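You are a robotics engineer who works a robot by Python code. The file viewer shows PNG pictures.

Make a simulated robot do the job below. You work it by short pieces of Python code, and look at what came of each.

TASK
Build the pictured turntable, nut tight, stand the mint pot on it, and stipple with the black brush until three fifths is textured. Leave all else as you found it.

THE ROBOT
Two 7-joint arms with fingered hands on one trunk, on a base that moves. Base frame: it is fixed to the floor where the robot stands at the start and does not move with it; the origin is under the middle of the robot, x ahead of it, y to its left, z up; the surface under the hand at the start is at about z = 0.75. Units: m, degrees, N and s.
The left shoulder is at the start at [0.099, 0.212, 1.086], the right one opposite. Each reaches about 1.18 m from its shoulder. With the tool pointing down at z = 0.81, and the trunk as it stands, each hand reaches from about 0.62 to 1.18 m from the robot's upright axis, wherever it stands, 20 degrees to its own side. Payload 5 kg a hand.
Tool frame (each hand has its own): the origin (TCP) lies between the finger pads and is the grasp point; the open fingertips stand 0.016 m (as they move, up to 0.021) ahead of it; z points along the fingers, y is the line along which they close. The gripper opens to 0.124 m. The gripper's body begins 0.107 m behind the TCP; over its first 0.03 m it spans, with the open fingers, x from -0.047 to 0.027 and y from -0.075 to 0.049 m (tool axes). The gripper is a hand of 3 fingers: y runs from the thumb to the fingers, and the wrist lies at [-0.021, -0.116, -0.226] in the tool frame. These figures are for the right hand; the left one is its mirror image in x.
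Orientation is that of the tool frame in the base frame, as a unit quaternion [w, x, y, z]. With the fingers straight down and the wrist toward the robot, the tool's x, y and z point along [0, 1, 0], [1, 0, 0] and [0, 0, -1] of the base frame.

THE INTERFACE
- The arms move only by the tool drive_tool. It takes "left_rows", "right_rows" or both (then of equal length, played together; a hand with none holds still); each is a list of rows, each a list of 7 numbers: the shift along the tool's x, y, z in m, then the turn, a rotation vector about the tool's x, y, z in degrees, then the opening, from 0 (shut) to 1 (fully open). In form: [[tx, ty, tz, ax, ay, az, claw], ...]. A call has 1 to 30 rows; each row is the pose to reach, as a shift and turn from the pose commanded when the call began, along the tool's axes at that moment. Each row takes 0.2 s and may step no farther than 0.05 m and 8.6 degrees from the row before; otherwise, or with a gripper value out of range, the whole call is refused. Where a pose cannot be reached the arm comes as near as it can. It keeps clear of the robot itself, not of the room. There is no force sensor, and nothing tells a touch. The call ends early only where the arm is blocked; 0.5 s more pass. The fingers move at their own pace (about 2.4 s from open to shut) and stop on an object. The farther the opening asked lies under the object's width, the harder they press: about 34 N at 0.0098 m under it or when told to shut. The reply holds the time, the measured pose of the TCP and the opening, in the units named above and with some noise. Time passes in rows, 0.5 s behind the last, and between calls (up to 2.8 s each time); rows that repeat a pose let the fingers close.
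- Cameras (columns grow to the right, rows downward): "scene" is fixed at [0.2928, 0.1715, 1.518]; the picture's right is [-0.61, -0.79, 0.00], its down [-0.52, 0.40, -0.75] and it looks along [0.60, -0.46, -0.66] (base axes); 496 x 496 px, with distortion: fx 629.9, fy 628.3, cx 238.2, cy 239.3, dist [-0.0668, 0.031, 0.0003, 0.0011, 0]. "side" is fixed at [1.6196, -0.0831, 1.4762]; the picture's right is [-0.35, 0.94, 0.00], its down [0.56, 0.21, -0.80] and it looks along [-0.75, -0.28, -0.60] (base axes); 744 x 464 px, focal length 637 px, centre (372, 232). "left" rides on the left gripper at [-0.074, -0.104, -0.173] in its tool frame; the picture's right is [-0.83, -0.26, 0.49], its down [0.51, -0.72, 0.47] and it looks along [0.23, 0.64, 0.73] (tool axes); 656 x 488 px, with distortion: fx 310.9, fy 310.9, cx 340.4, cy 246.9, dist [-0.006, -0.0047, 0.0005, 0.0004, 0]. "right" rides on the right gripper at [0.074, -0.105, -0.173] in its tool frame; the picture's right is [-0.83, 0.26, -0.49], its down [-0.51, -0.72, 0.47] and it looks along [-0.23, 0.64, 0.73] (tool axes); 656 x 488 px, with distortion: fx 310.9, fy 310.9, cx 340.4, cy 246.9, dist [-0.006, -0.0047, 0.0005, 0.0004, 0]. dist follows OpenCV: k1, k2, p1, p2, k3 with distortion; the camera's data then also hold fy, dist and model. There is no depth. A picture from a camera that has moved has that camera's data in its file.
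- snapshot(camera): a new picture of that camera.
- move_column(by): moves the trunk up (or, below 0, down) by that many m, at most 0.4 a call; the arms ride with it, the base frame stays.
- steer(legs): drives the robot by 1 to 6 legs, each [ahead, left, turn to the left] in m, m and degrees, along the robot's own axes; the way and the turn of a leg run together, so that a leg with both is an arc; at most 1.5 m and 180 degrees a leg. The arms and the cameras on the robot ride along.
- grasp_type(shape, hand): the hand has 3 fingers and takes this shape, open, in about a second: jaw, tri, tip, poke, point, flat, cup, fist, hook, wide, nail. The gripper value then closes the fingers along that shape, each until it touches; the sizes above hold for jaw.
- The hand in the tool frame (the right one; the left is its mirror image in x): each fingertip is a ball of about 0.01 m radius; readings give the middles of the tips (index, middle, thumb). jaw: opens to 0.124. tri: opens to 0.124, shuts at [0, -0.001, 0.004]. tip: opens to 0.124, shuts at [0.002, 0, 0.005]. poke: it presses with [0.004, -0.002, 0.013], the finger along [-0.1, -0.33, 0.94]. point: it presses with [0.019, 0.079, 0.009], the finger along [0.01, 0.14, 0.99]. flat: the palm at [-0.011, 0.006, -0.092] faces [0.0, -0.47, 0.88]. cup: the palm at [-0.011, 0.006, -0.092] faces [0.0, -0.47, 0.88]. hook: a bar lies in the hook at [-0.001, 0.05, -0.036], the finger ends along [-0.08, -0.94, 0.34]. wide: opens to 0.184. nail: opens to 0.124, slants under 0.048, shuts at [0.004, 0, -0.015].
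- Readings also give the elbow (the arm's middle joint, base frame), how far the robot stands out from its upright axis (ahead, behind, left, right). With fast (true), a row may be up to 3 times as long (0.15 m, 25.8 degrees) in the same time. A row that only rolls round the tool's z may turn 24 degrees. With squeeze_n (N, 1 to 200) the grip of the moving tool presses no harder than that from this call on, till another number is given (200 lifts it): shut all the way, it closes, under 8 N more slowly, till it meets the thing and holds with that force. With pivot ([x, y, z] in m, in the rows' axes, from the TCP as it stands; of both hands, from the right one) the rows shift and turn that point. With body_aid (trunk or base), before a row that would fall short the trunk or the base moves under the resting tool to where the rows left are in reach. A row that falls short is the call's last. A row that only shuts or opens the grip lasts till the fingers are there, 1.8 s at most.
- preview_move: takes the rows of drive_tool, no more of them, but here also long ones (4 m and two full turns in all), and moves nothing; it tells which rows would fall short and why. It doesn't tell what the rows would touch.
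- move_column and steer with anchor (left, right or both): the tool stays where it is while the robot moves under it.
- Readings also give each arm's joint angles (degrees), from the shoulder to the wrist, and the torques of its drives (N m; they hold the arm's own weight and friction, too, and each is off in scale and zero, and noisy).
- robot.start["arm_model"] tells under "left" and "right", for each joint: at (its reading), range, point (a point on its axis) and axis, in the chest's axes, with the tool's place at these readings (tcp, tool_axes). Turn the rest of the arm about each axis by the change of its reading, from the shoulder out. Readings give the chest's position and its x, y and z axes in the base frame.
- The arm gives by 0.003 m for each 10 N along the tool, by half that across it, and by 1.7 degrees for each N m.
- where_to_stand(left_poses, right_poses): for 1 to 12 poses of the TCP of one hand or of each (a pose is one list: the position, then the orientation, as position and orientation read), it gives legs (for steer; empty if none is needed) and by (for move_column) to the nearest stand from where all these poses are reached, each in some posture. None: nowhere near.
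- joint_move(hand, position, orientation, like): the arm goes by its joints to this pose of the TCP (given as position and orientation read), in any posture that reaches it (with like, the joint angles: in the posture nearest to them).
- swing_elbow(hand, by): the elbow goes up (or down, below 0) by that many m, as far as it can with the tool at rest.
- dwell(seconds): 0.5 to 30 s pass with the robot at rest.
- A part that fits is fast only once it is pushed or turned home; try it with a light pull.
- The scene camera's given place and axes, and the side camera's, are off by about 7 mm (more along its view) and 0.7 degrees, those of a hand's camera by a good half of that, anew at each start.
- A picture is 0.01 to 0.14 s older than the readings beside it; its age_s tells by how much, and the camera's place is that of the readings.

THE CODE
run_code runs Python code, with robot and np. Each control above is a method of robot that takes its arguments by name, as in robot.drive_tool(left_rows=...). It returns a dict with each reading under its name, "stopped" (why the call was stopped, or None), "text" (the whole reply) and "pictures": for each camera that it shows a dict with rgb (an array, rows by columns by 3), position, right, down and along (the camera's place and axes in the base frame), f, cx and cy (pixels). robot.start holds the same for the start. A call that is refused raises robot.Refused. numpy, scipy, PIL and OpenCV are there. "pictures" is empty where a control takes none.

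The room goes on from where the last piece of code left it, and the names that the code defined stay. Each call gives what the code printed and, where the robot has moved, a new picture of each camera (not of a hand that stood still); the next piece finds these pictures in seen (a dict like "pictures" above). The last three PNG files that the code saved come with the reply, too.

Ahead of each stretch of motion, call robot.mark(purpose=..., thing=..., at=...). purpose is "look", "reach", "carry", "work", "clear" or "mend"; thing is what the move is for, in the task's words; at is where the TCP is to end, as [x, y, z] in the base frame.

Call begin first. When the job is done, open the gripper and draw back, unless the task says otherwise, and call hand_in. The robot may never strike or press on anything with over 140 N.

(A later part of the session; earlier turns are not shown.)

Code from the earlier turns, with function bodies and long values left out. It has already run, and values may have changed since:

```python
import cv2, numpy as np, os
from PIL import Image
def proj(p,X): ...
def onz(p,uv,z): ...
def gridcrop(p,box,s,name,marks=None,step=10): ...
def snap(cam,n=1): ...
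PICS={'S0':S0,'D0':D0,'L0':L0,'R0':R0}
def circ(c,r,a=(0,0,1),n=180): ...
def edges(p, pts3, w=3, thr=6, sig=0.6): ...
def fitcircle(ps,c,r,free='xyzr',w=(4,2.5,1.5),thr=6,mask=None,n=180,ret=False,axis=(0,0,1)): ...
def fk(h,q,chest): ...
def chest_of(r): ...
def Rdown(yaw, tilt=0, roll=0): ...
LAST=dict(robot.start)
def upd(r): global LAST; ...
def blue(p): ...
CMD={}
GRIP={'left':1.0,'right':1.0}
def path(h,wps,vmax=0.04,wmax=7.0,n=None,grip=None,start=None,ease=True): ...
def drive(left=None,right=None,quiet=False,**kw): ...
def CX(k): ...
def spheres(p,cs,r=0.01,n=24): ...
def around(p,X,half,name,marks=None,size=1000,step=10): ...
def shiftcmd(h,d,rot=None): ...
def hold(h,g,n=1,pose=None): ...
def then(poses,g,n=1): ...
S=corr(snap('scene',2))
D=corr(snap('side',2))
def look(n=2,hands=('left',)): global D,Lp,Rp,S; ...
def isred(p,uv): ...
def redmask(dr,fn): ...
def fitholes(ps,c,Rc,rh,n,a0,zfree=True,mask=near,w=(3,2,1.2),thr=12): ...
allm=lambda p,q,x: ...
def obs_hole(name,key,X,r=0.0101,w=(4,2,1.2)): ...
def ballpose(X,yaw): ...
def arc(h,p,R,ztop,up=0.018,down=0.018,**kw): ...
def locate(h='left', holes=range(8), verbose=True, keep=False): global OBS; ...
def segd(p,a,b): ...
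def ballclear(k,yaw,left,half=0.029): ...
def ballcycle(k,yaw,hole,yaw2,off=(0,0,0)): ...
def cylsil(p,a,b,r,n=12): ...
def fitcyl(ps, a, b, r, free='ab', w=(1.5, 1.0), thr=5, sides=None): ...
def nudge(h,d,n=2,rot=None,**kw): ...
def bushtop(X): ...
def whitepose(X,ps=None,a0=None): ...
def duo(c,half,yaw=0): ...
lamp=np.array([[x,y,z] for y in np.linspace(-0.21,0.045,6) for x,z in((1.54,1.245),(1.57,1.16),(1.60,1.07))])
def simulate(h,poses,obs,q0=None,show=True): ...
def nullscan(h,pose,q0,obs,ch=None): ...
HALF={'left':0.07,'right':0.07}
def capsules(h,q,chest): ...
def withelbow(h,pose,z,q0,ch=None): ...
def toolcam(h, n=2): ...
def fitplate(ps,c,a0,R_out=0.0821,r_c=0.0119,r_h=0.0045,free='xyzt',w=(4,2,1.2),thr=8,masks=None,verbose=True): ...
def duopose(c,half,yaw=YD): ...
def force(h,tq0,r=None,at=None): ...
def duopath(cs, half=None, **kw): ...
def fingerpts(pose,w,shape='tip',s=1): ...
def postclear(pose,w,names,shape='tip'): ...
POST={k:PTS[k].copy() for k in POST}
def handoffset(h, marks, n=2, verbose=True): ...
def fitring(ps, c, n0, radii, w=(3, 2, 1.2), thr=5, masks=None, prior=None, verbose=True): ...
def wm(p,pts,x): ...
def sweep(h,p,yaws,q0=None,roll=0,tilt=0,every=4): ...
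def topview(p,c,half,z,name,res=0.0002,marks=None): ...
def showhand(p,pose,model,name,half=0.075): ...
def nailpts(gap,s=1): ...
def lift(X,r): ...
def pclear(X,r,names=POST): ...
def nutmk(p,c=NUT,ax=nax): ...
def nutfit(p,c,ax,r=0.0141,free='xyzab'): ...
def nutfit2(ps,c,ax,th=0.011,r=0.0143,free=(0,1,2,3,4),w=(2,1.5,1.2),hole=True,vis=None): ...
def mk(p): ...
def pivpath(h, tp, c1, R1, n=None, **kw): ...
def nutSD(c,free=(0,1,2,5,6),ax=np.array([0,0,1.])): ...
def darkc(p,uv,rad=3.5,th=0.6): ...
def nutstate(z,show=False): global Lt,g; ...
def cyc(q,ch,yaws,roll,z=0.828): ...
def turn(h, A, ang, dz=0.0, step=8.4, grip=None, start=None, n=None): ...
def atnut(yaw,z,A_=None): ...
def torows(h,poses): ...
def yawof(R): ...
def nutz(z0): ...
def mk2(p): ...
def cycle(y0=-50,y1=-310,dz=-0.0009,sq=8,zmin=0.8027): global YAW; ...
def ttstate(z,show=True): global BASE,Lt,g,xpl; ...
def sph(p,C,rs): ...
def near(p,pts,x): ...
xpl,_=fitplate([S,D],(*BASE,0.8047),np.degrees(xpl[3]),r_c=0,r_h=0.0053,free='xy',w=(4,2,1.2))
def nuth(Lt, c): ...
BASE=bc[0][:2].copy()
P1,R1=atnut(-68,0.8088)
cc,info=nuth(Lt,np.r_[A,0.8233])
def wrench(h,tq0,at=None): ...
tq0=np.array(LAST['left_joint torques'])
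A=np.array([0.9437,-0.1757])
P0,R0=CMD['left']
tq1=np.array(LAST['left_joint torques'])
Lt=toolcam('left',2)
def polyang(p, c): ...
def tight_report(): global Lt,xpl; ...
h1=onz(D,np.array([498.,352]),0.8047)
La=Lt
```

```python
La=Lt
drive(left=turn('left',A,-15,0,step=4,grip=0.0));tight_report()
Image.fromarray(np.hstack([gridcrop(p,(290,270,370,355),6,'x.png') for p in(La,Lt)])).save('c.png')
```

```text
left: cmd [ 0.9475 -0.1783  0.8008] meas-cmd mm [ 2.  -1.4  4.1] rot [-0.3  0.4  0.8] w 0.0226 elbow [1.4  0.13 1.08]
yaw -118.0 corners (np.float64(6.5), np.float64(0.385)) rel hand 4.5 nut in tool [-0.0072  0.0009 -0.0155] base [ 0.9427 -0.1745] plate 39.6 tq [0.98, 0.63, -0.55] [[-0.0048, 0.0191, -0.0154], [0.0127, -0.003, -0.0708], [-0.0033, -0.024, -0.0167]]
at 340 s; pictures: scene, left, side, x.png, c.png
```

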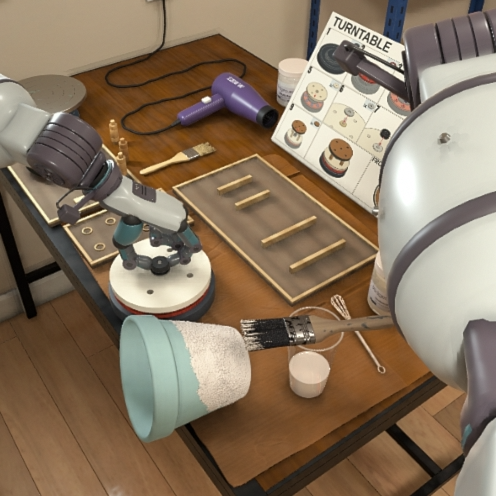

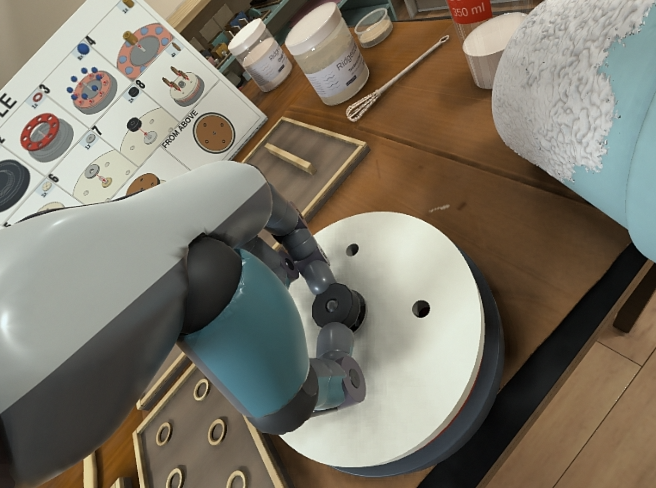

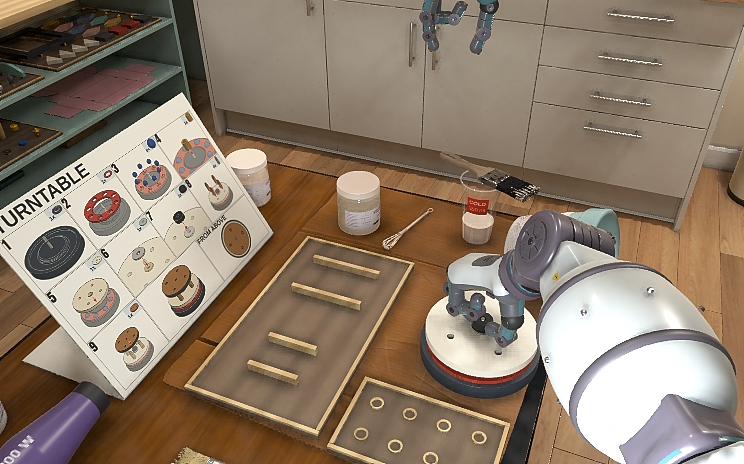

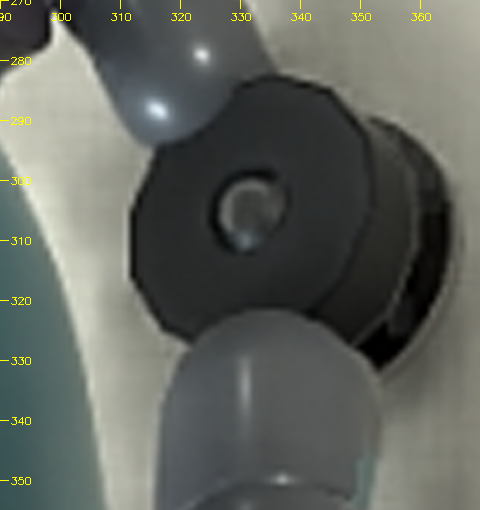

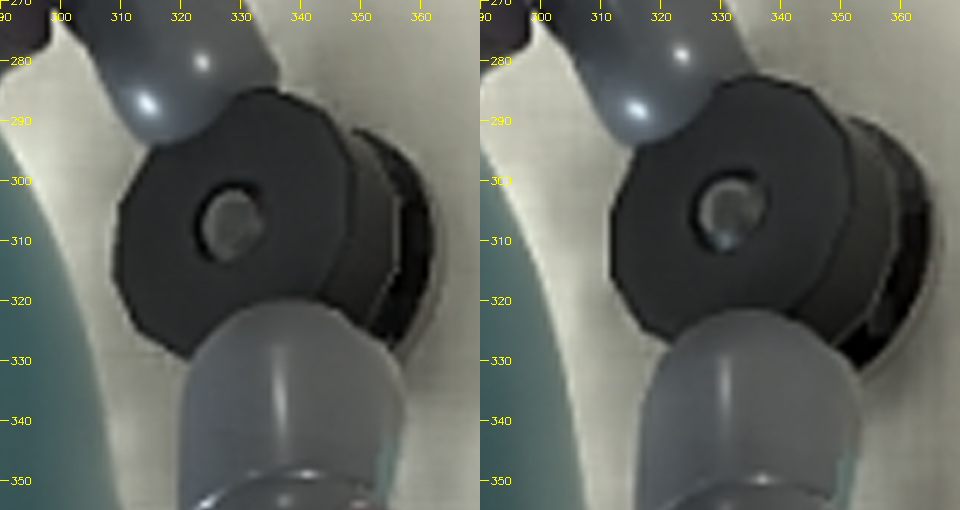

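```python
P0,R0=CMD['left'];gt=np.array([-0.0003,0.001,0.0]);P1,R1=atnut(-85,0.847)
go=[(P0+(0,0,0.005),R0,0.0),(P0+(0,0,0.005),R0,0.42)]
go+=path('left',[(P0+(0,0,0.022),R0),(P1,R1)],start=go[-1][:2],grip=0.42,vmax=0.02)
drive(left=go);YAW=-85
r=upd(robot.grasp_type(shape='tri',hand='left'));GRIP['left']=1.0
Lt=toolcam('left',3);cc,info=nuth(Lt,np.r_[A,0.8233]);print(cc,info,polyang(Lt,cc))
P1,R1=atnut(-85,0.8243,cc[:2])
drive(left=path('left',[(P1+(0,0,0.008),R1)],n=6,grip=0.30)+path('left',[(P1,R1)],n=3,start=(P1+(0,0,0.008),R1),grip=0.30))
Lt=toolcam('left',3);cc,info=nuth(Lt,np.r_[A,0.8233]);print(cc,(cc-P1)@R1,info,polyang(Lt,cc),LAST['left_fingertips'])
tq0=np.array(LAST['left_joint torques']);print(tq0)
around(Lt,cc,0.04,'c.png')
```

```text
left: cmd [ 0.9439 -0.1747  0.847 ] meas-cmd mm [ 0.7 -0.8  0.3] rot [-0.   0.3  0.2] w 0.0519 elbow [1.36 0.11 1.05]
[ 0.9431 -0.1754  0.8233] (95, 0.27) (np.float64(5.0), np.float64(0.118))
left: cmd [ 0.9433 -0.1744  0.8243] meas-cmd mm [-0.4 -0.6  0.3] rot [-0.   0.2  0.2] w 0.0375 elbow [1.36 0.12 1.04]
[ 0.9429 -0.1757  0.8233] [-0.0006  0.0013  0.001 ] (93, 0.3) (np.float64(7.0), np.float64(0.238)) [[-0.0119, 0.0272, 0.0051], [0.0127, 0.0286, 0.0045], [0.0, -0.0292, 0.004]]
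[25.56  7.48 17.03 10.83 -1.12  0.12 -0.33]
c.png org (275, 269) s 8.4
at 346 s; pictures: scene, left, side, c.png
```

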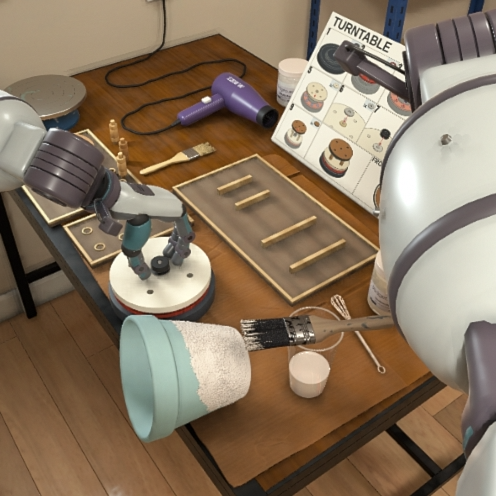

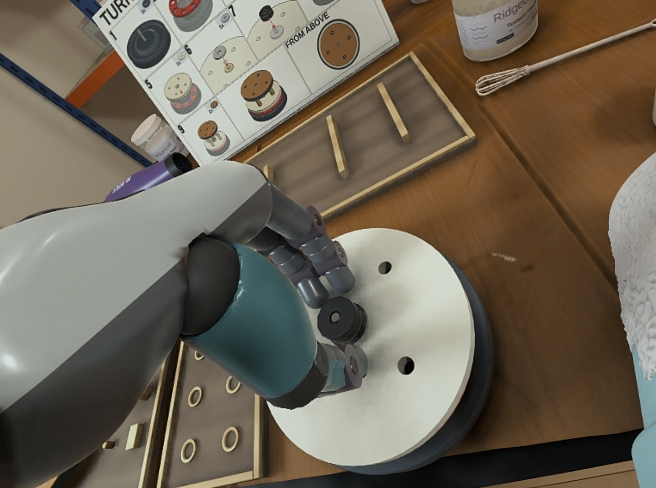

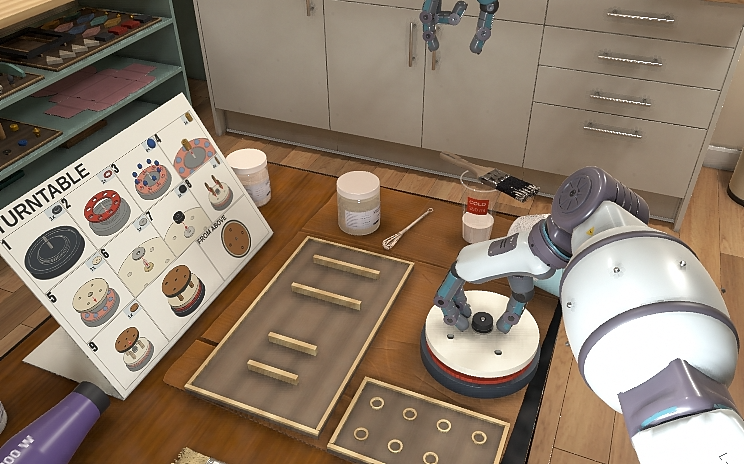

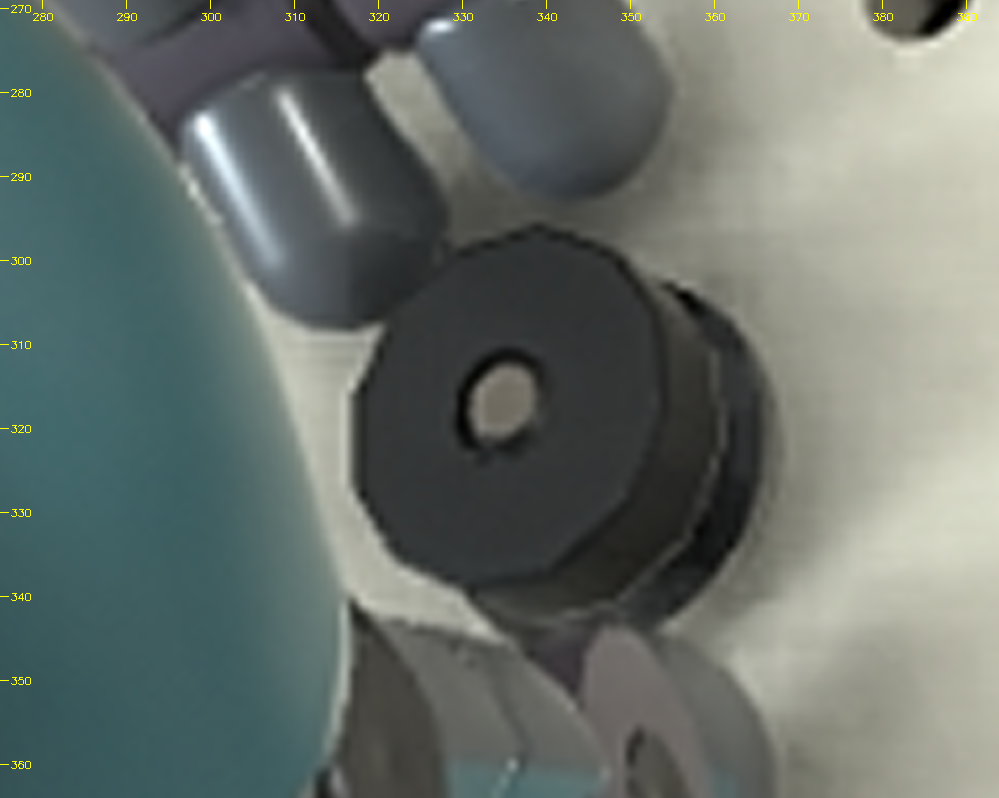

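```python
A=np.array([0.9430,-0.1755])
def tight_report(z=0.8233):
    global Lt,xpl
    Lt=toolcam('left',3);P0,R0=CMD['left'];dz=LAST['left_position'][2]-P0[2];cc,info=nuth(Lt,np.r_[A,z-dz]);look(3,())
    bc=fitcircle([S,D],(*BASE,0.7767),0.088,'xy',w=(4,2,1.2))[0];BASE[:]=bc[:2]
    xpl,_=fitplate([S,D],(*BASE,0.8047),np.degrees(xpl[3]),r_c=0,r_h=0.0053,free='xyzt',w=(4,2,1.2),verbose=False)
    print('yaw %.1f'%yawof(R0),'nut in tool',((cc-P0)@R0).round(4),'base',BASE.round(4),'plate %.1f z %.4f'%(np.degrees(xpl[3]),xpl[2]),'tq',LAST['left_joint torques'],wrench('left',tq0),LAST['left_fingertips'])
    return Lt
P0,R0=CMD['left']
drive(left=[(P0+(0,0,-0.0008),R0,0.0)]*2,squeeze_n=200);print(LAST['left_fingertips'],wrench('left',tq0))
drive(left=path('left',[(P0+(0,0,-0.006),R0)],n=2));La=tight_report()
drive(left=turn('left',A,-18,0,step=4,grip=0.0));Lb=tight_report()
Image.fromarray(np.hstack([gridcrop(p,(295,275,375,360),6,'x.png') for p in(La,Lb)])).save('c.png')
```

```text
left: cmd [ 0.9433 -0.1744  0.8235] meas-cmd mm [-1.   1.2  0.6] rot [-0.2  0.1  0. ] w 0.0217 elbow [1.36 0.12 1.04]
[[-0.0127, 0.016, 0.0049], [0.0135, 0.0154, 0.0026], [0.0007, -0.0168, 0.0026]] [-1.65 -4.   -1.12  0.41 -0.6   0.35]
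left: cmd [ 0.9433 -0.1744  0.8183] meas-cmd mm [-0.5  1.   5.4] rot [-0.2  0.1  0. ] w 0.016 elbow [1.36 0.12 1.04]
yaw -85.0 nut in tool [-0.0016  0.0025  0.0004] base [ 0.9423 -0.1753] plate 39.6 z 0.8048 tq [20.35, 6.31, 12.08, 6.37, -0.15, 0.57, -0.31] [ -3.85  -5.9  -14.3    0.43  -0.1   -0.  ] [[-0.0123, 0.016, 0.0039], [0.0124, 0.0123, 0.0015], [0.0026, -0.0159, 0.0018]]
left: cmd [ 0.9436 -0.1745  0.8183] meas-cmd mm [ 0.4 -0.3  4.5] rot [-0.5  0.1  0.7] w 0.0156 elbow [1.39 0.13 1.07]
yaw -103.0 nut in tool [-0.0001 -0.0009 -0.0005] base [ 0.9421 -0.1754] plate 39.6 z 0.8048 tq [20.73, 4.82, 12.35, 7.27, -0.15, 1.3, -0.32] [ -4.26  -6.94 -14.1    0.61   0.8   -0.77] [[-0.0124, 0.0179, 0.0043], [0.0139, 0.01, 0.0021], [-0.004, -0.0162, 0.0019]]
at 350 s; pictures: scene, left, side, x.png, c.png
```

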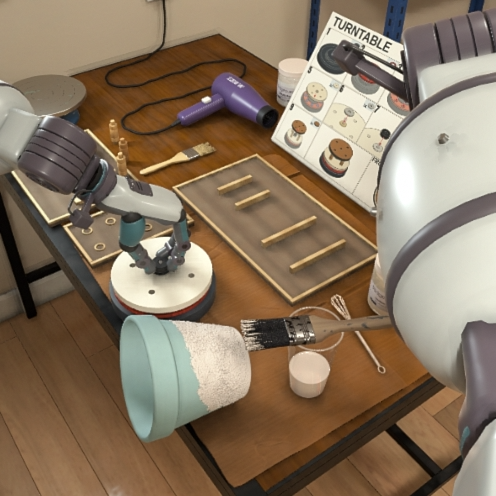

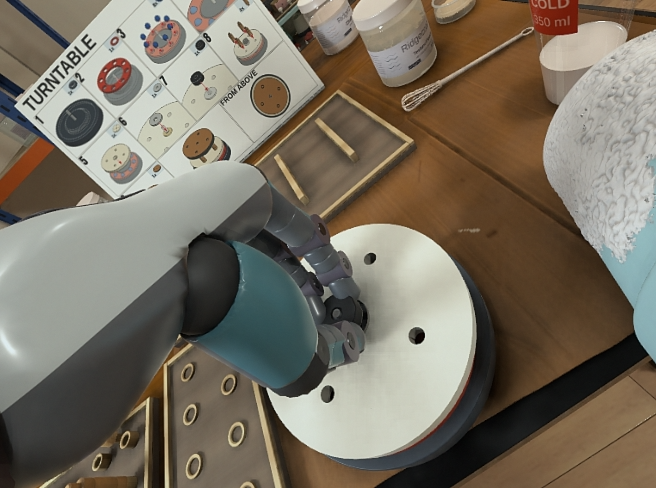

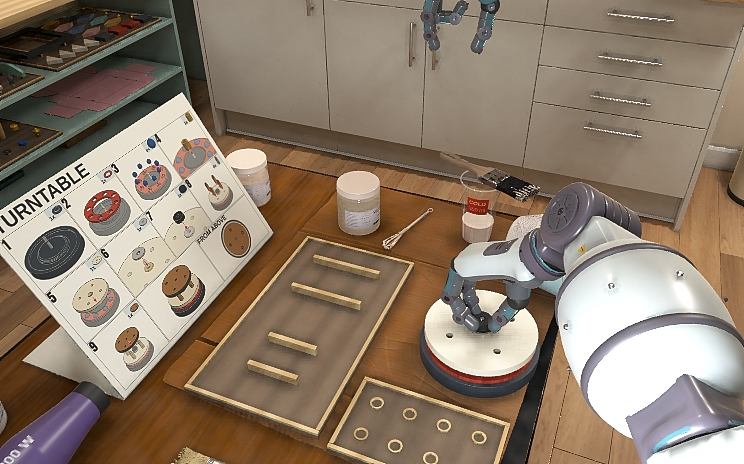

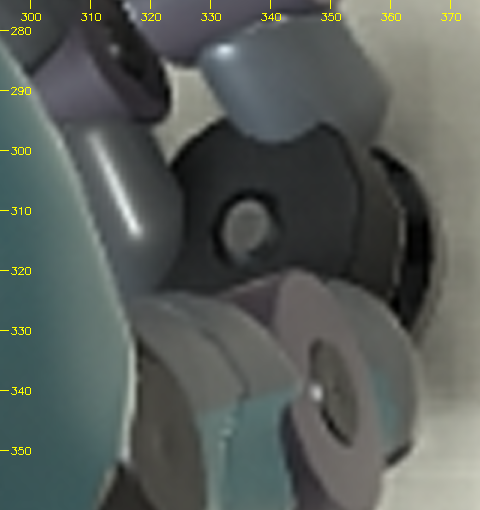

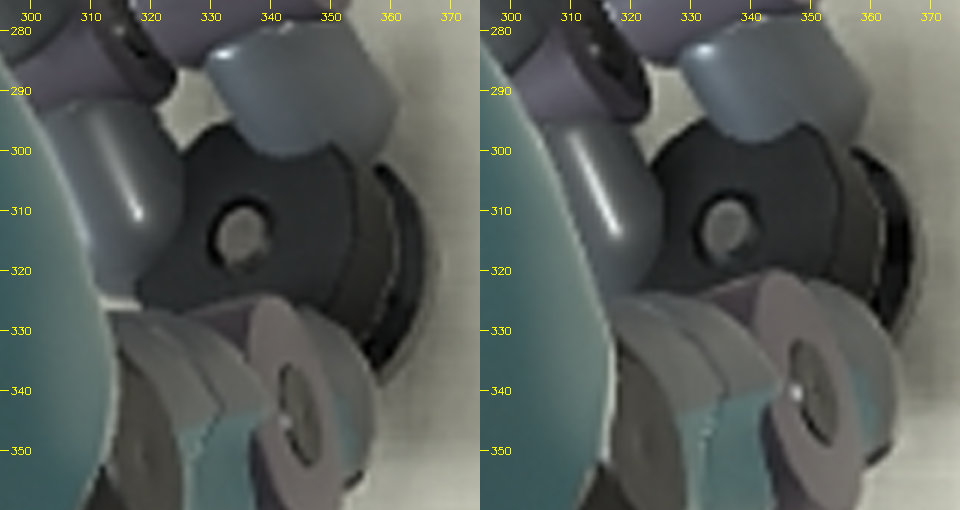

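```python
drive(left=turn('left',A,-16,0,step=4,grip=0.0));Lc=tight_report()
Image.fromarray(np.hstack([gridcrop(p,(295,275,375,360),6,'x.png') for p in(Lb,Lc)])).save('c.png')
```

```text
left: cmd [ 0.9439 -0.1748  0.8183] meas-cmd mm [1.5 0.1 4.3] rot [-0.2 -0.4  1.1] w 0.0156 elbow [1.4  0.13 1.09]
yaw -119.0 nut in tool [-0.0011  0.0019 -0.0007] base [ 0.9418 -0.1756] plate 39.5 z 0.8047 tq [22.12, 3.23, 13.41, 8.88, 0.38, 1.68, -0.59] [ -4.75  -8.36 -10.25   2.01   1.13  -1.84] [[-0.0128, 0.0178, 0.0055], [0.0143, 0.0085, 0.0008], [-0.0054, -0.0145, 0.0016]]
at 352 s; pictures: scene, left, side, x.png, c.png
```

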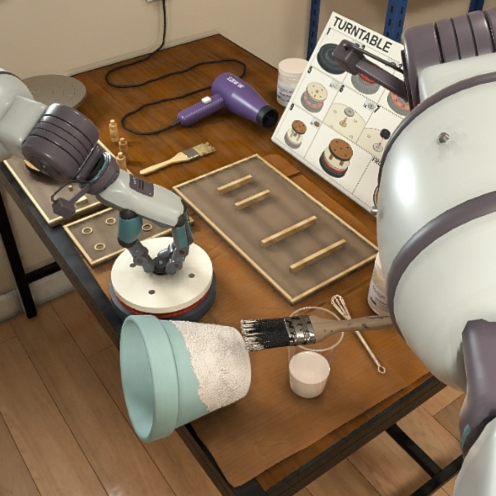

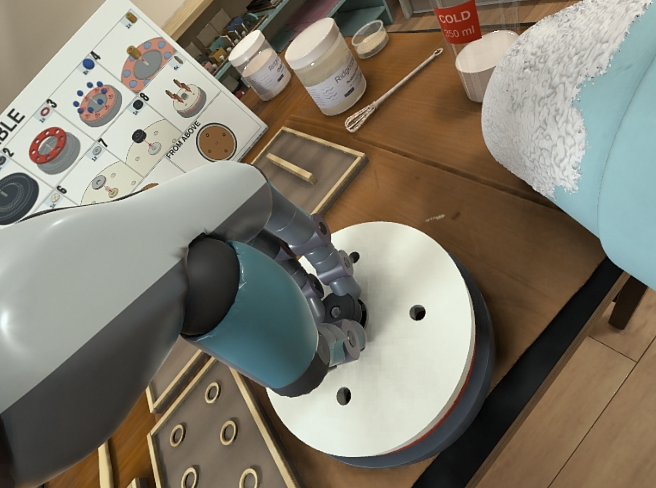

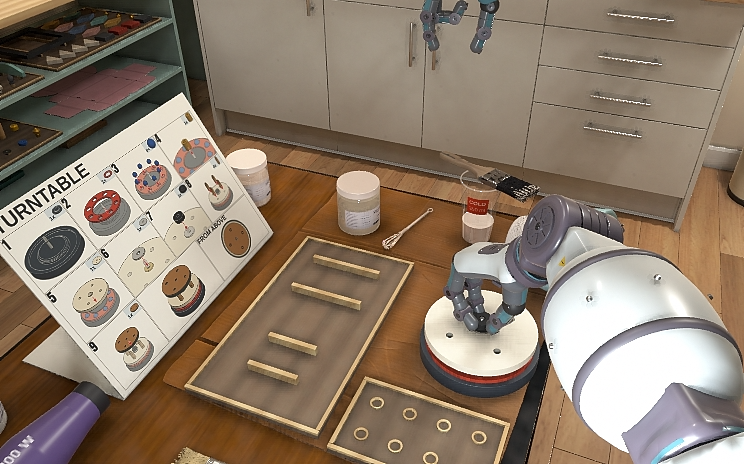

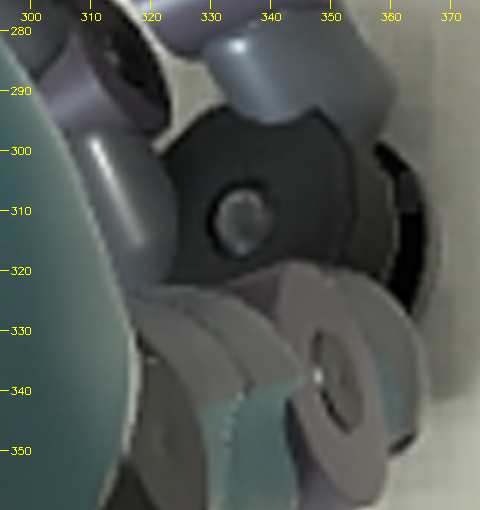

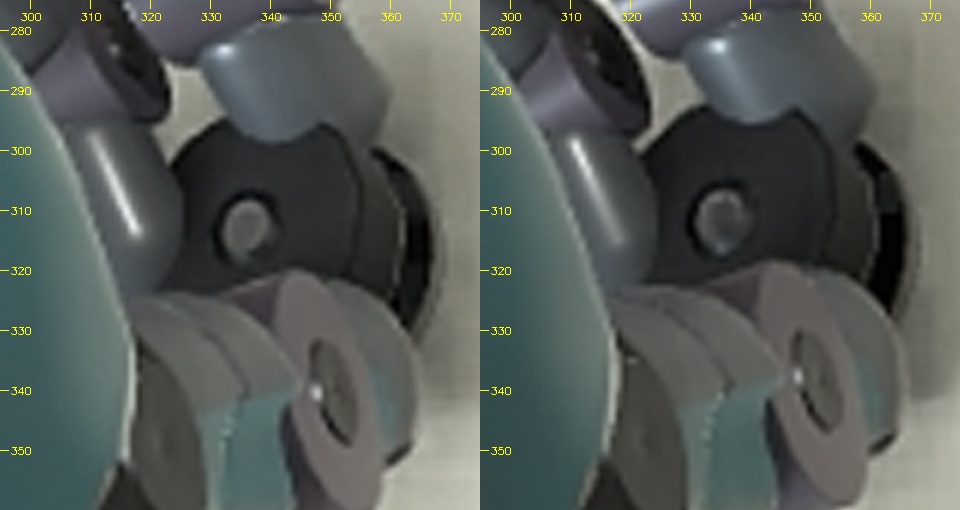

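```python
P0,R0=CMD['left'];P1,R1=P0+(0.004,-0.002,0.032),Rdown(-108)
robot.mark(purpose="clear",thing="black nut",at=list(map(float,P1)))
go=[(P0+(0,0,0.006),R0,0.0),(P0+(0,0,0.006),R0,0.42)]
go+=path('left',[(P0+(0,0,0.018),R0),(P1,R1)],start=go[-1][:2],grip=0.42,vmax=0.02)
drive(left=go)
r=upd(robot.grasp_type(shape='tip',hand='left'));GRIP['left']=1.0
look(4,('left',));Lt=toolcam('left',3)
bc=fitcircle([S,D],(*BASE,0.7767),0.088,'xy',w=(4,2,1.2))[0];BASE[:]=bc[:2];g=np.array([*BASE,0.8233])
xpl,_=fitplate([S,D],(*BASE,0.8047),np.degrees(xpl[3]),r_c=0,r_h=0.0053,free='xyzt',w=(4,2,1.2))
cc,info=nuth(Lt,g);print(BASE,cc,info,polyang(Lt,cc),nutfit2([S,D],g,np.array([0,0,1.]),th=0.01,r=0.0145,free=(0,1,2),w=(1.5,1.0))[0::3])
around(Lt,cc,0.03,'c.png')
q=np.array(LAST['left_joint angles']);ch=chest_of(LAST);HALF['left']=0.04
for k in POST:
    for yaw in(-50,-70,-90,-110):
        G_=(POST[k]-(0,0,0.018),Rdown(yaw));ps=path('left',[((1.15,-0.23,0.88),Rdown((yaw-108)/2)),(POST[k]+(0,0,0.05),G_[1]),G_])
        print(k,yaw,'posts %.3f'%postclear(G_,0.029,[j for j in POST if j!=k]),end=' ');simulate('left',ps,dict(lamp=lamp))
```

```text
left: cmd [ 0.9479 -0.1768  0.8503] meas-cmd mm [-1.9 -0.  -0.6] rot [ 0.   0.1 -0.2] w 0.0518 elbow [1.4  0.13 1.09]
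plate [ 0.941  -0.1758  0.8048] ang [39.31  0.    0.  ] 260 med 0.21
[ 0.9414 -0.1756] [ 0.9415 -0.1759  0.8233] (94, 0.2) (np.float64(7.0), np.float64(0.197)) (array([ 0.9414, -0.1757,  0.8233]), (113, 0.08))
c.png org (318, 291) s 12.1
P1 -50 posts 0.011 left q [ 67.  65. -67. 111.  28. -78.  93.] err 0.0002 elbow [1.46 0.21 1.13] xmax 1.48 {'lamp': 0.079}
P1 -70 posts 0.008 left q [ 67.  70. -68. 112.  31. -62.  76.] err 0.0002 elbow [1.48 0.24 1.15] xmax 1.49 {'lamp': 0.07}
P1 -90 posts 0.014 left q [ 69.  73. -70. 109.  40. -46.  54.] err 0.0002 elbow [1.49 0.25 1.17] xmax 1.50 {'lamp': 0.059}
P1 -110 posts 0.023 left q [ 72.  74. -73. 105.  60. -35.  20.] err 0.0002 elbow [1.49 0.25 1.18] xmax 1.50 {'lamp': 0.046}
P2 -50 posts 0.010 left q [ 70.  61. -66. 101.  30. -74.  86.] err 0.0002 elbow [1.45 0.18 1.12] xmax 1.47 {'lamp': 0.069}
P2 -70 posts 0.007 left q [ 70.  65. -67. 101.  35. -59.  69.] err 0.0002 elbow [1.46 0.21 1.14] xmax 1.48 {'lamp': 0.057}
P2 -90 posts 0.012 left q [ 72.  68. -70.  99.  46. -44.  44.] err 0.0002 elbow [1.47 0.22 1.15] xmax 1.48 {'lamp': 0.043}
P2 -110 posts 0.023 left q [ 75.  69. -73.  94.  69. -36.   9.] err 0.0001 elbow [1.48 0.21 1.16] xmax 1.49 {'lamp': 0.029}
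P3 -50 posts 0.009 left q [ 71.  61. -65.  92.  33. -68.  80.] err 0.0002 elbow [1.44 0.18 1.12] xmax 1.47 {'lamp': 0.056}
P3 -70 posts 0.019 left q [ 71.  64. -67.  92.  39. -53.  61.] err 0.0002 elbow [1.46 0.2  1.14] xmax 1.48 {'lamp': 0.04}
P3 -90 posts 0.032 left q [ 74.  66. -70.  89.  55. -40.  34.] err 0.0002 elbow [1.47 0.2  1.15] xmax 1.48 {'lamp': 0.024}
P3 -110 posts 0.042 left q [ 76.  66. -72.  83.  81. -35.  -6.] err 0.0001 elbow [1.47 0.2  1.16] xmax 1.48 {'lamp': 0.011}
P4 -50 posts 0.030 left q [ 72.  62. -64.  84.  37. -61.  73.] err 0.0002 elbow [1.45 0.18 1.13] xmax 1.47 {'lamp': 0.031}
P4 -70 posts 0.042 left q [ 73.  65. -67.  83.  46. -47.  51.] err 0.0002 elbow [1.46 0.2  1.14] xmax 1.48 {'lamp': 0.013}
P4 -90 posts 0.052 left q [ 75.  66. -69.  79.  67. -37.  18.] err 0.0001 elbow [1.47 0.2  1.16] xmax 1.49 {'lamp': -0.001}
P4 -110 posts 0.059 left q [ 76.  65. -69.  72.  94. -38. -23.] err 0.0002 elbow [1.46 0.19 1.15] xmax 1.49 {'lamp': -0.013}
at 355 s; pictures: scene, left, side, c.png
```

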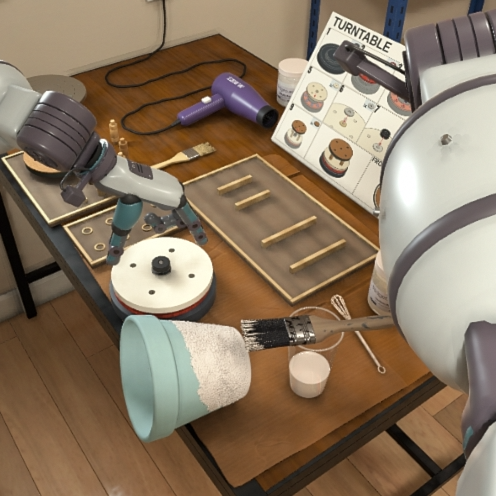

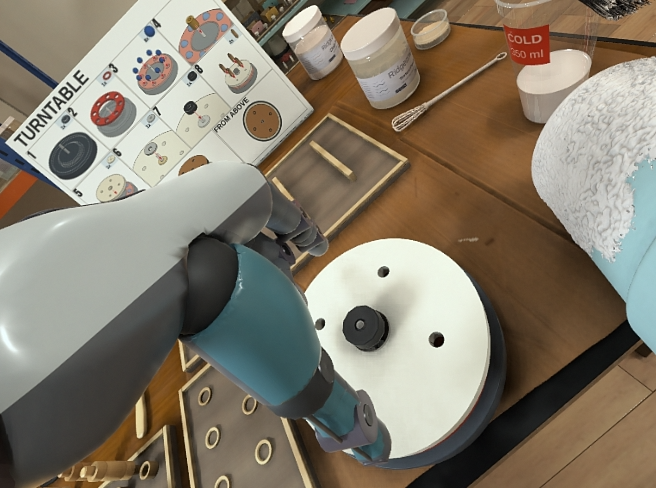

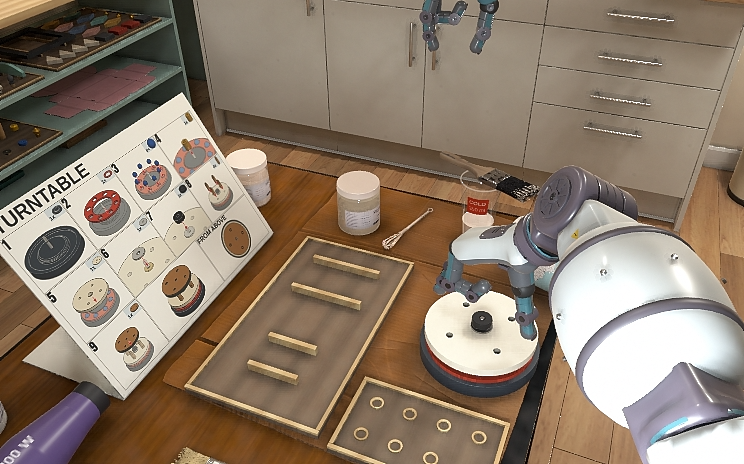

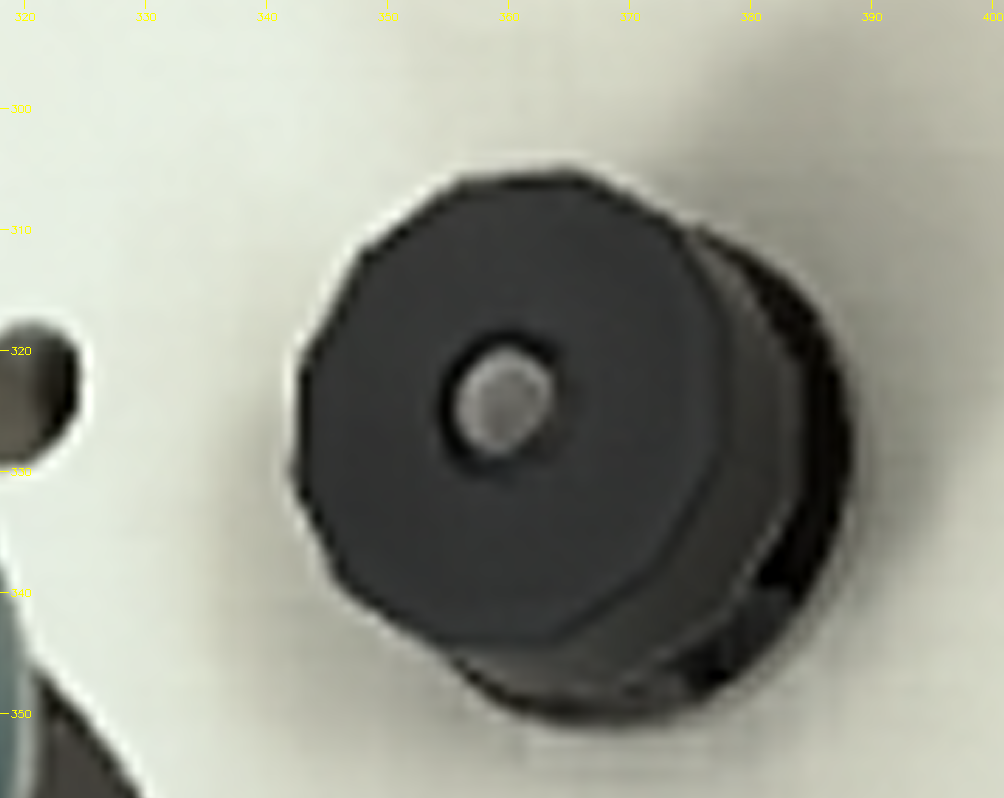

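```python
for ez in(1.0,0.95):
  q1=withelbow('left',CMD['left'],ez,q);print('elbow',ez,q1.round())
  for k in POST:
    for yaw in(-60,-85,-105):
        G_=(POST[k]-(0,0,0.018),Rdown(yaw));ps=path('left',[((1.15,-0.23,0.88),Rdown((yaw-108)/2)),(POST[k]+(0,0,0.05),G_[1]),G_])
        print(k,yaw,end=' ');simulate('left',ps,dict(lamp=lamp),q1)
```

```text
elbow 1.0 [ 56.  46. -51. 123.  31. -75.  43.]
P1 -60 left q [ 45.  60. -39. 112.  25. -76.  73.] err 0.0002 elbow [1.45 0.26 1.06] xmax 1.46 {'lamp': 0.114}
P1 -85 left q [ 45.  66. -40. 110.  36. -56.  49.] err 0.0002 elbow [1.47 0.28 1.1 ] xmax 1.48 {'lamp': 0.085}
P1 -105 left q [ 48.  69. -43. 106.  54. -45.  21.] err 0.0002 elbow [1.48 0.28 1.12] xmax 1.49 {'lamp': 0.068}
P2 -60 left q [ 51.  56. -39. 102.  26. -73.  66.] err 0.0002 elbow [1.43 0.23 1.04] xmax 1.45 {'lamp': 0.109}
P2 -85 left q [ 51.  61. -41. 100.  40. -55.  40.] err 0.0001 elbow [1.45 0.24 1.07] xmax 1.46 {'lamp': 0.077}
P2 -105 left q [ 54.  63. -44.  95.  59. -46.  11.] err 0.0001 elbow [1.46 0.24 1.09] xmax 1.47 {'lamp': 0.057}
P3 -60 left q [ 53.  55. -38.  92.  29. -67.  60.] err 0.0002 elbow [1.42 0.21 1.05] xmax 1.45 {'lamp': 0.092}
P3 -85 left q [ 54.  60. -41.  90.  46. -51.  31.] err 0.0002 elbow [1.44 0.23 1.07] xmax 1.46 {'lamp': 0.059}
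P3 -105 left q [ 57.  61. -43.  85.  67. -45.  -1.] err 0.0001 elbow [1.45 0.22 1.09] xmax 1.47 {'lamp': 0.041}
P4 -60 left q [ 55.  57. -37.  84.  34. -61.  52.] err 0.0002 elbow [1.43 0.21 1.06] xmax 1.46 {'lamp': 0.06}
P4 -85 left q [ 56.  61. -40.  80.  55. -48.  20.] err 0.0001 elbow [1.45 0.22 1.08] xmax 1.47 {'lamp': 0.032}
P4 -105 left q [ 59.  60. -42.  74.  77. -46. -15.] err 0.0001 elbow [1.45 0.21 1.09] xmax 1.47 {'lamp': 0.018}
elbow 0.95 [ 48.  40. -40. 123.  29. -79.  35.]
P1 -60 left q [ 36.  51. -23. 112.  20. -80.  62.] err 0.0002 elbow [1.41 0.28 0.99] xmax 1.42 {'lamp': 0.156}
P1 -85 left q [ 34.  58. -23. 110.  35. -62.  39.] err 0.0002 elbow [1.44 0.3  1.03] xmax 1.46 {'lamp': 0.123}
P1 -105 left q [ 36.  62. -26. 106.  53. -52.  14.] err 0.0001 elbow [1.46 0.3  1.06] xmax 1.47 {'lamp': 0.097}
P2 -60 left q [ 43.  48. -25. 102.  21. -77.  57.] err 0.0002 elbow [1.39 0.24 0.98] xmax 1.41 {'lamp': 0.149}
P2 -85 left q [ 42.  54. -26. 100.  38. -61.  32.] err 0.0001 elbow [1.42 0.26 1.02] xmax 1.44 {'lamp': 0.113}
P2 -105 left q [ 45.  57. -28.  95.  56. -53.   6.] err 0.0001 elbow [1.43 0.25 1.04] xmax 1.45 {'lamp': 0.089}
P3 -60 left q [ 46.  48. -24.  92.  24. -71.  51.] err 0.0002 elbow [1.39 0.23 0.99] xmax 1.42 {'lamp': 0.127}
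P3 -85 left q [ 46.  53. -26.  90.  43. -57.  24.] err 0.0001 elbow [1.42 0.24 1.02] xmax 1.44 {'lamp': 0.092}
P3 -105 left q [ 49.  55. -28.  85.  62. -52.  -5.] err 0.0001 elbow [1.43 0.23 1.04] xmax 1.45 {'lamp': 0.072}
P4 -60 left q [ 48.  50. -22.  84.  29. -66.  44.] err 0.0001 elbow [1.4  0.22 1.01] xmax 1.43 {'lamp': 0.091}
P4 -85 left q [ 49.  54. -25.  80.  50. -54.  13.] err 0.0001 elbow [1.42 0.23 1.04] xmax 1.45 {'lamp': 0.062}
P4 -105 left q [ 52.  55. -27.  74.  70. -53. -18.] err 0.0001 elbow [1.43 0.21 1.05] xmax 1.45 {'lamp': 0.046}
at 355 s; pictures: none, as the robot has not moved
```

```python
robot.mark(purpose="reach",thing="wooden post",at=list(map(float,POST['P1']-(0,0,0.018))))
r=upd(robot.swing_elbow(hand='left',by=-0.14));print(r['left_elbow'])
pt=np.array([-0.001,0.0,0.0])
def tohover(k,yaw,g_=0.32,dz=0.024):
    R=Rdown(yaw);Hh=POST[k]+(0,0,dz)-R@pt;P0,R0=CMD['left'];zt=max(0.872,P0[2])
    a=P0+0.25*(Hh-P0);b=P0+0.8*(Hh-P0)
    ps=path('left',[((a[0],a[1],zt+0.004),None),((b[0],b[1],zt-0.004),R),(Hh,R)],grip=g_);simulate('left',ps,dict(lamp=lamp));return ps
drive(left=tohover('P1',-95))
look(3,('left',));Lt=toolcam('left',3);PICS['L9']=snap('left',2)
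def postmk(p,t,ax=np.array([0,0,1.])): return np.vstack([proj(p,circ(t-ax*d,r,ax,n=20)) for d,r in((0,0.0045),(0.009,0.0092),(0.049,0.0092),(0.058,0.0045))])
around(Lt,POST['P1']-(0,0,0.025),0.06,'b.png',postmk(Lt,POST['P1']));around(S,POST['P1']-(0,0,0.02),0.06,'a.png',postmk(S,POST['P1']))
```

```text
[1.3318, 0.1975, 0.9484]
left q [ 37.  63. -23. 111.  46. -59.  29.] err 0.0002 elbow [1.46 0.3  1.07] xmax 1.46 {'lamp': 0.117}
left: cmd [ 1.2423 -0.2188  0.8429] meas-cmd mm [-1.3  1.7  1.2] rot [-0.2  0.2 -0. ] w 0.0355 elbow [1.46 0.3  1.06]
b.png org (290, 275) s 6.5
a.png org (68, 151) s 16.2
at 360 s; pictures: scene, left, side, b.png, a.png
```

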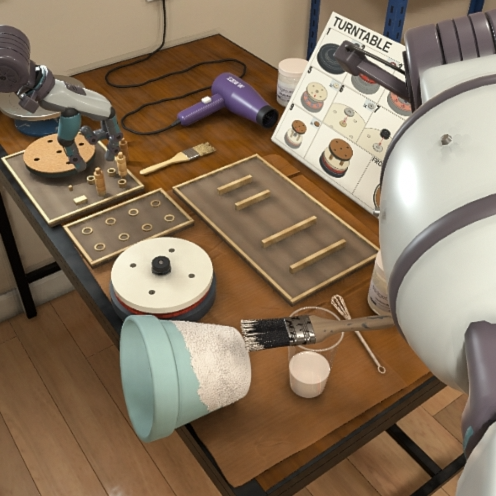

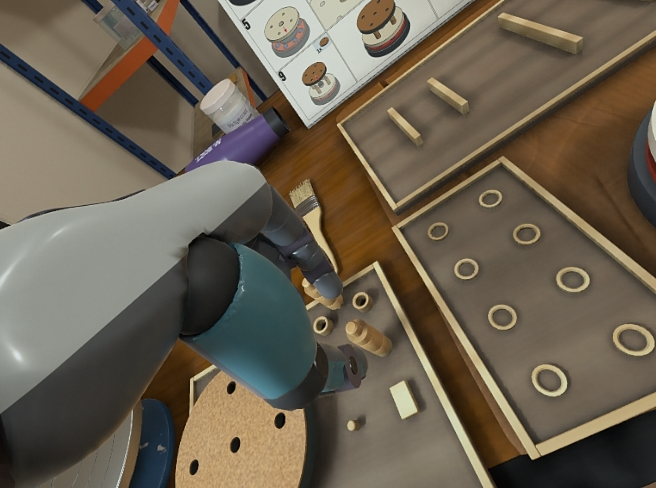

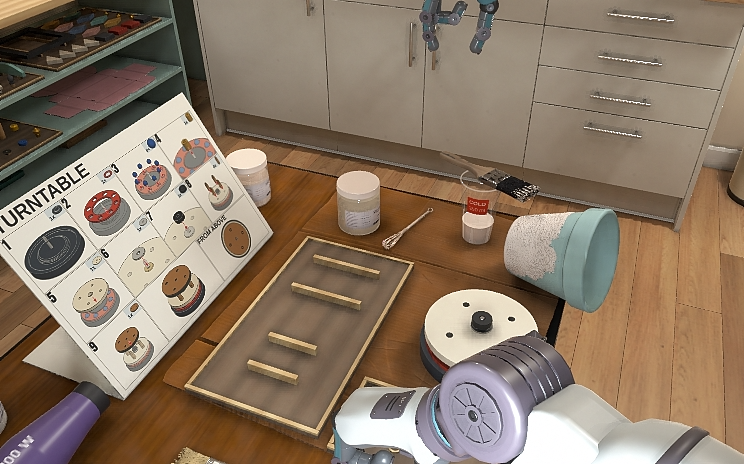

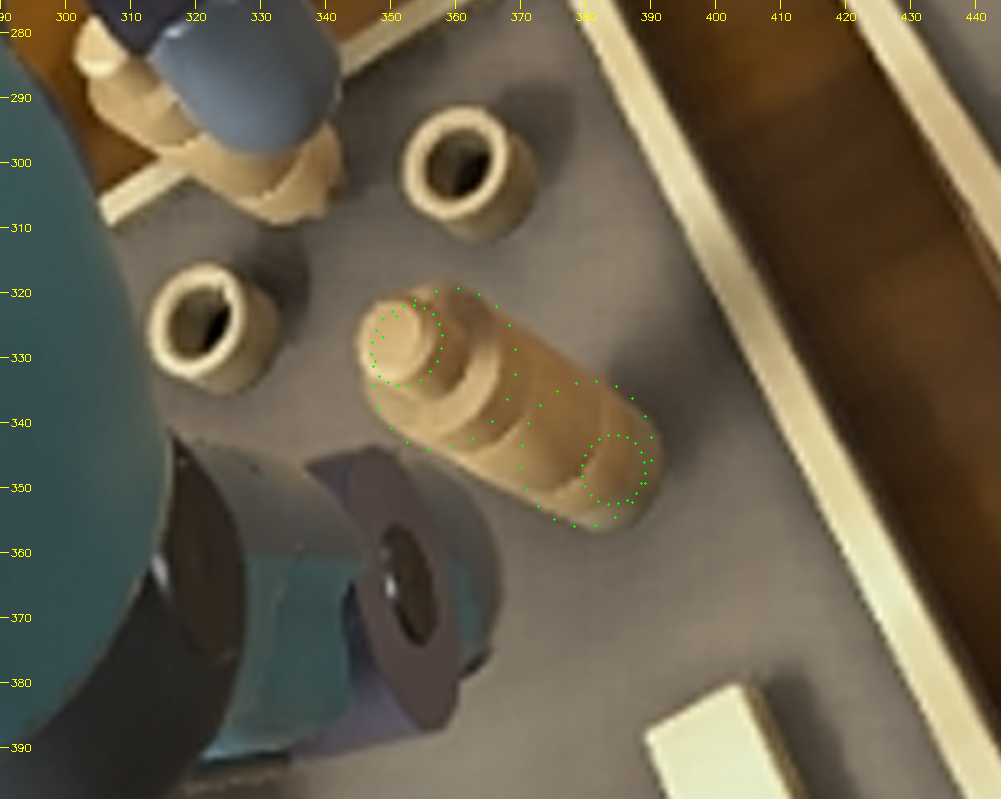

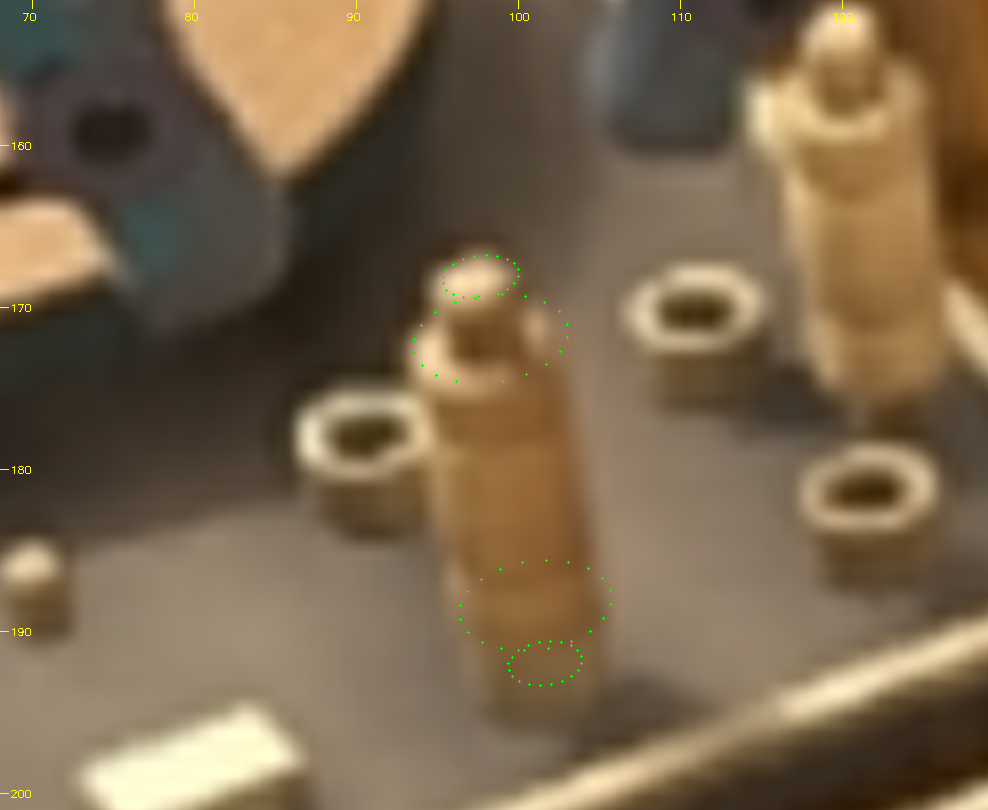

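```python
def pick(k,uv=None,sq=12,lift_=0.066):
    P0,R0=CMD['left'];t=POST[k].copy();dz=LAST['left_position'][2]-P0[2]
    z=t[2]-np.clip(dz,-0.001,0.001)
    c0=onz(Lt,np.array(uv,float),z) if uv is not None else np.r_[t[:2],z]
    x,info=fitcircle([Lt],c0,0.0037,'xy',w=(1.5,1.0),thr=4) if uv is None else (c0,None)
    print('top',np.round(x[:3],4),'was',t,info);assert np.hypot(*(x[:2]-t[:2]))<0.006
    Gp=np.r_[x[:2],t[2]-0.018]-R0@pt
    dn=path('left',[(np.r_[Gp[:2],P0[2]-0.008],R0),(Gp,R0)],vmax=0.012)
    drive(left=then(dn,0.0,1),squeeze_n=sq);print(LAST['left_fingertips'])
    robot.mark(purpose="carry",thing="wooden post",at=[float(BASE[0]),float(BASE[1]),0.84])
    zs=np.array([0.003,0.009,0.018,0.032,0.048,0.060,0.066])*lift_/0.066
    drive(left=[(Gp+(0,0,z),R0,0.0) for z in zs])
pick('P1',(350.6,327.3))
look(2,('left',));Lt=toolcam('left',3);P0,R0=CMD['left'];t=P0+R0@(pt+(0,0,-0.018))
around(Lt,t-(0,0,0.025),0.05,'b.png',postmk(Lt,t));around(S,t-(0,0,0.02),0.06,'a.png',postmk(S,t))
```

```text
top [ 1.2428 -0.2206  0.8179] was [ 1.2413 -0.2187  0.8189] None
left: cmd [ 1.2438 -0.2207  0.8009] meas-cmd mm [1.4 1.3 1.1] rot [-0.1  0.1  0.2] w 0.0145 elbow [1.45 0.3  1.05]
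[[-0.0019, 0.0167, 0.0053], [0.0127, -0.0038, -0.0626], [0.0004, -0.0153, 0.0035]]
left: cmd [ 1.2438 -0.2207  0.8669] meas-cmd mm [-0.9 -0.3  1.9] rot [-0.1  0.   0.2] w 0.0133 elbow [1.46 0.29 1.07]
b.png org (267, 262) s 6.8
a.png org (62, 121) s 15.6
at 365 s; pictures: scene, left, side, b.png, a.png
```

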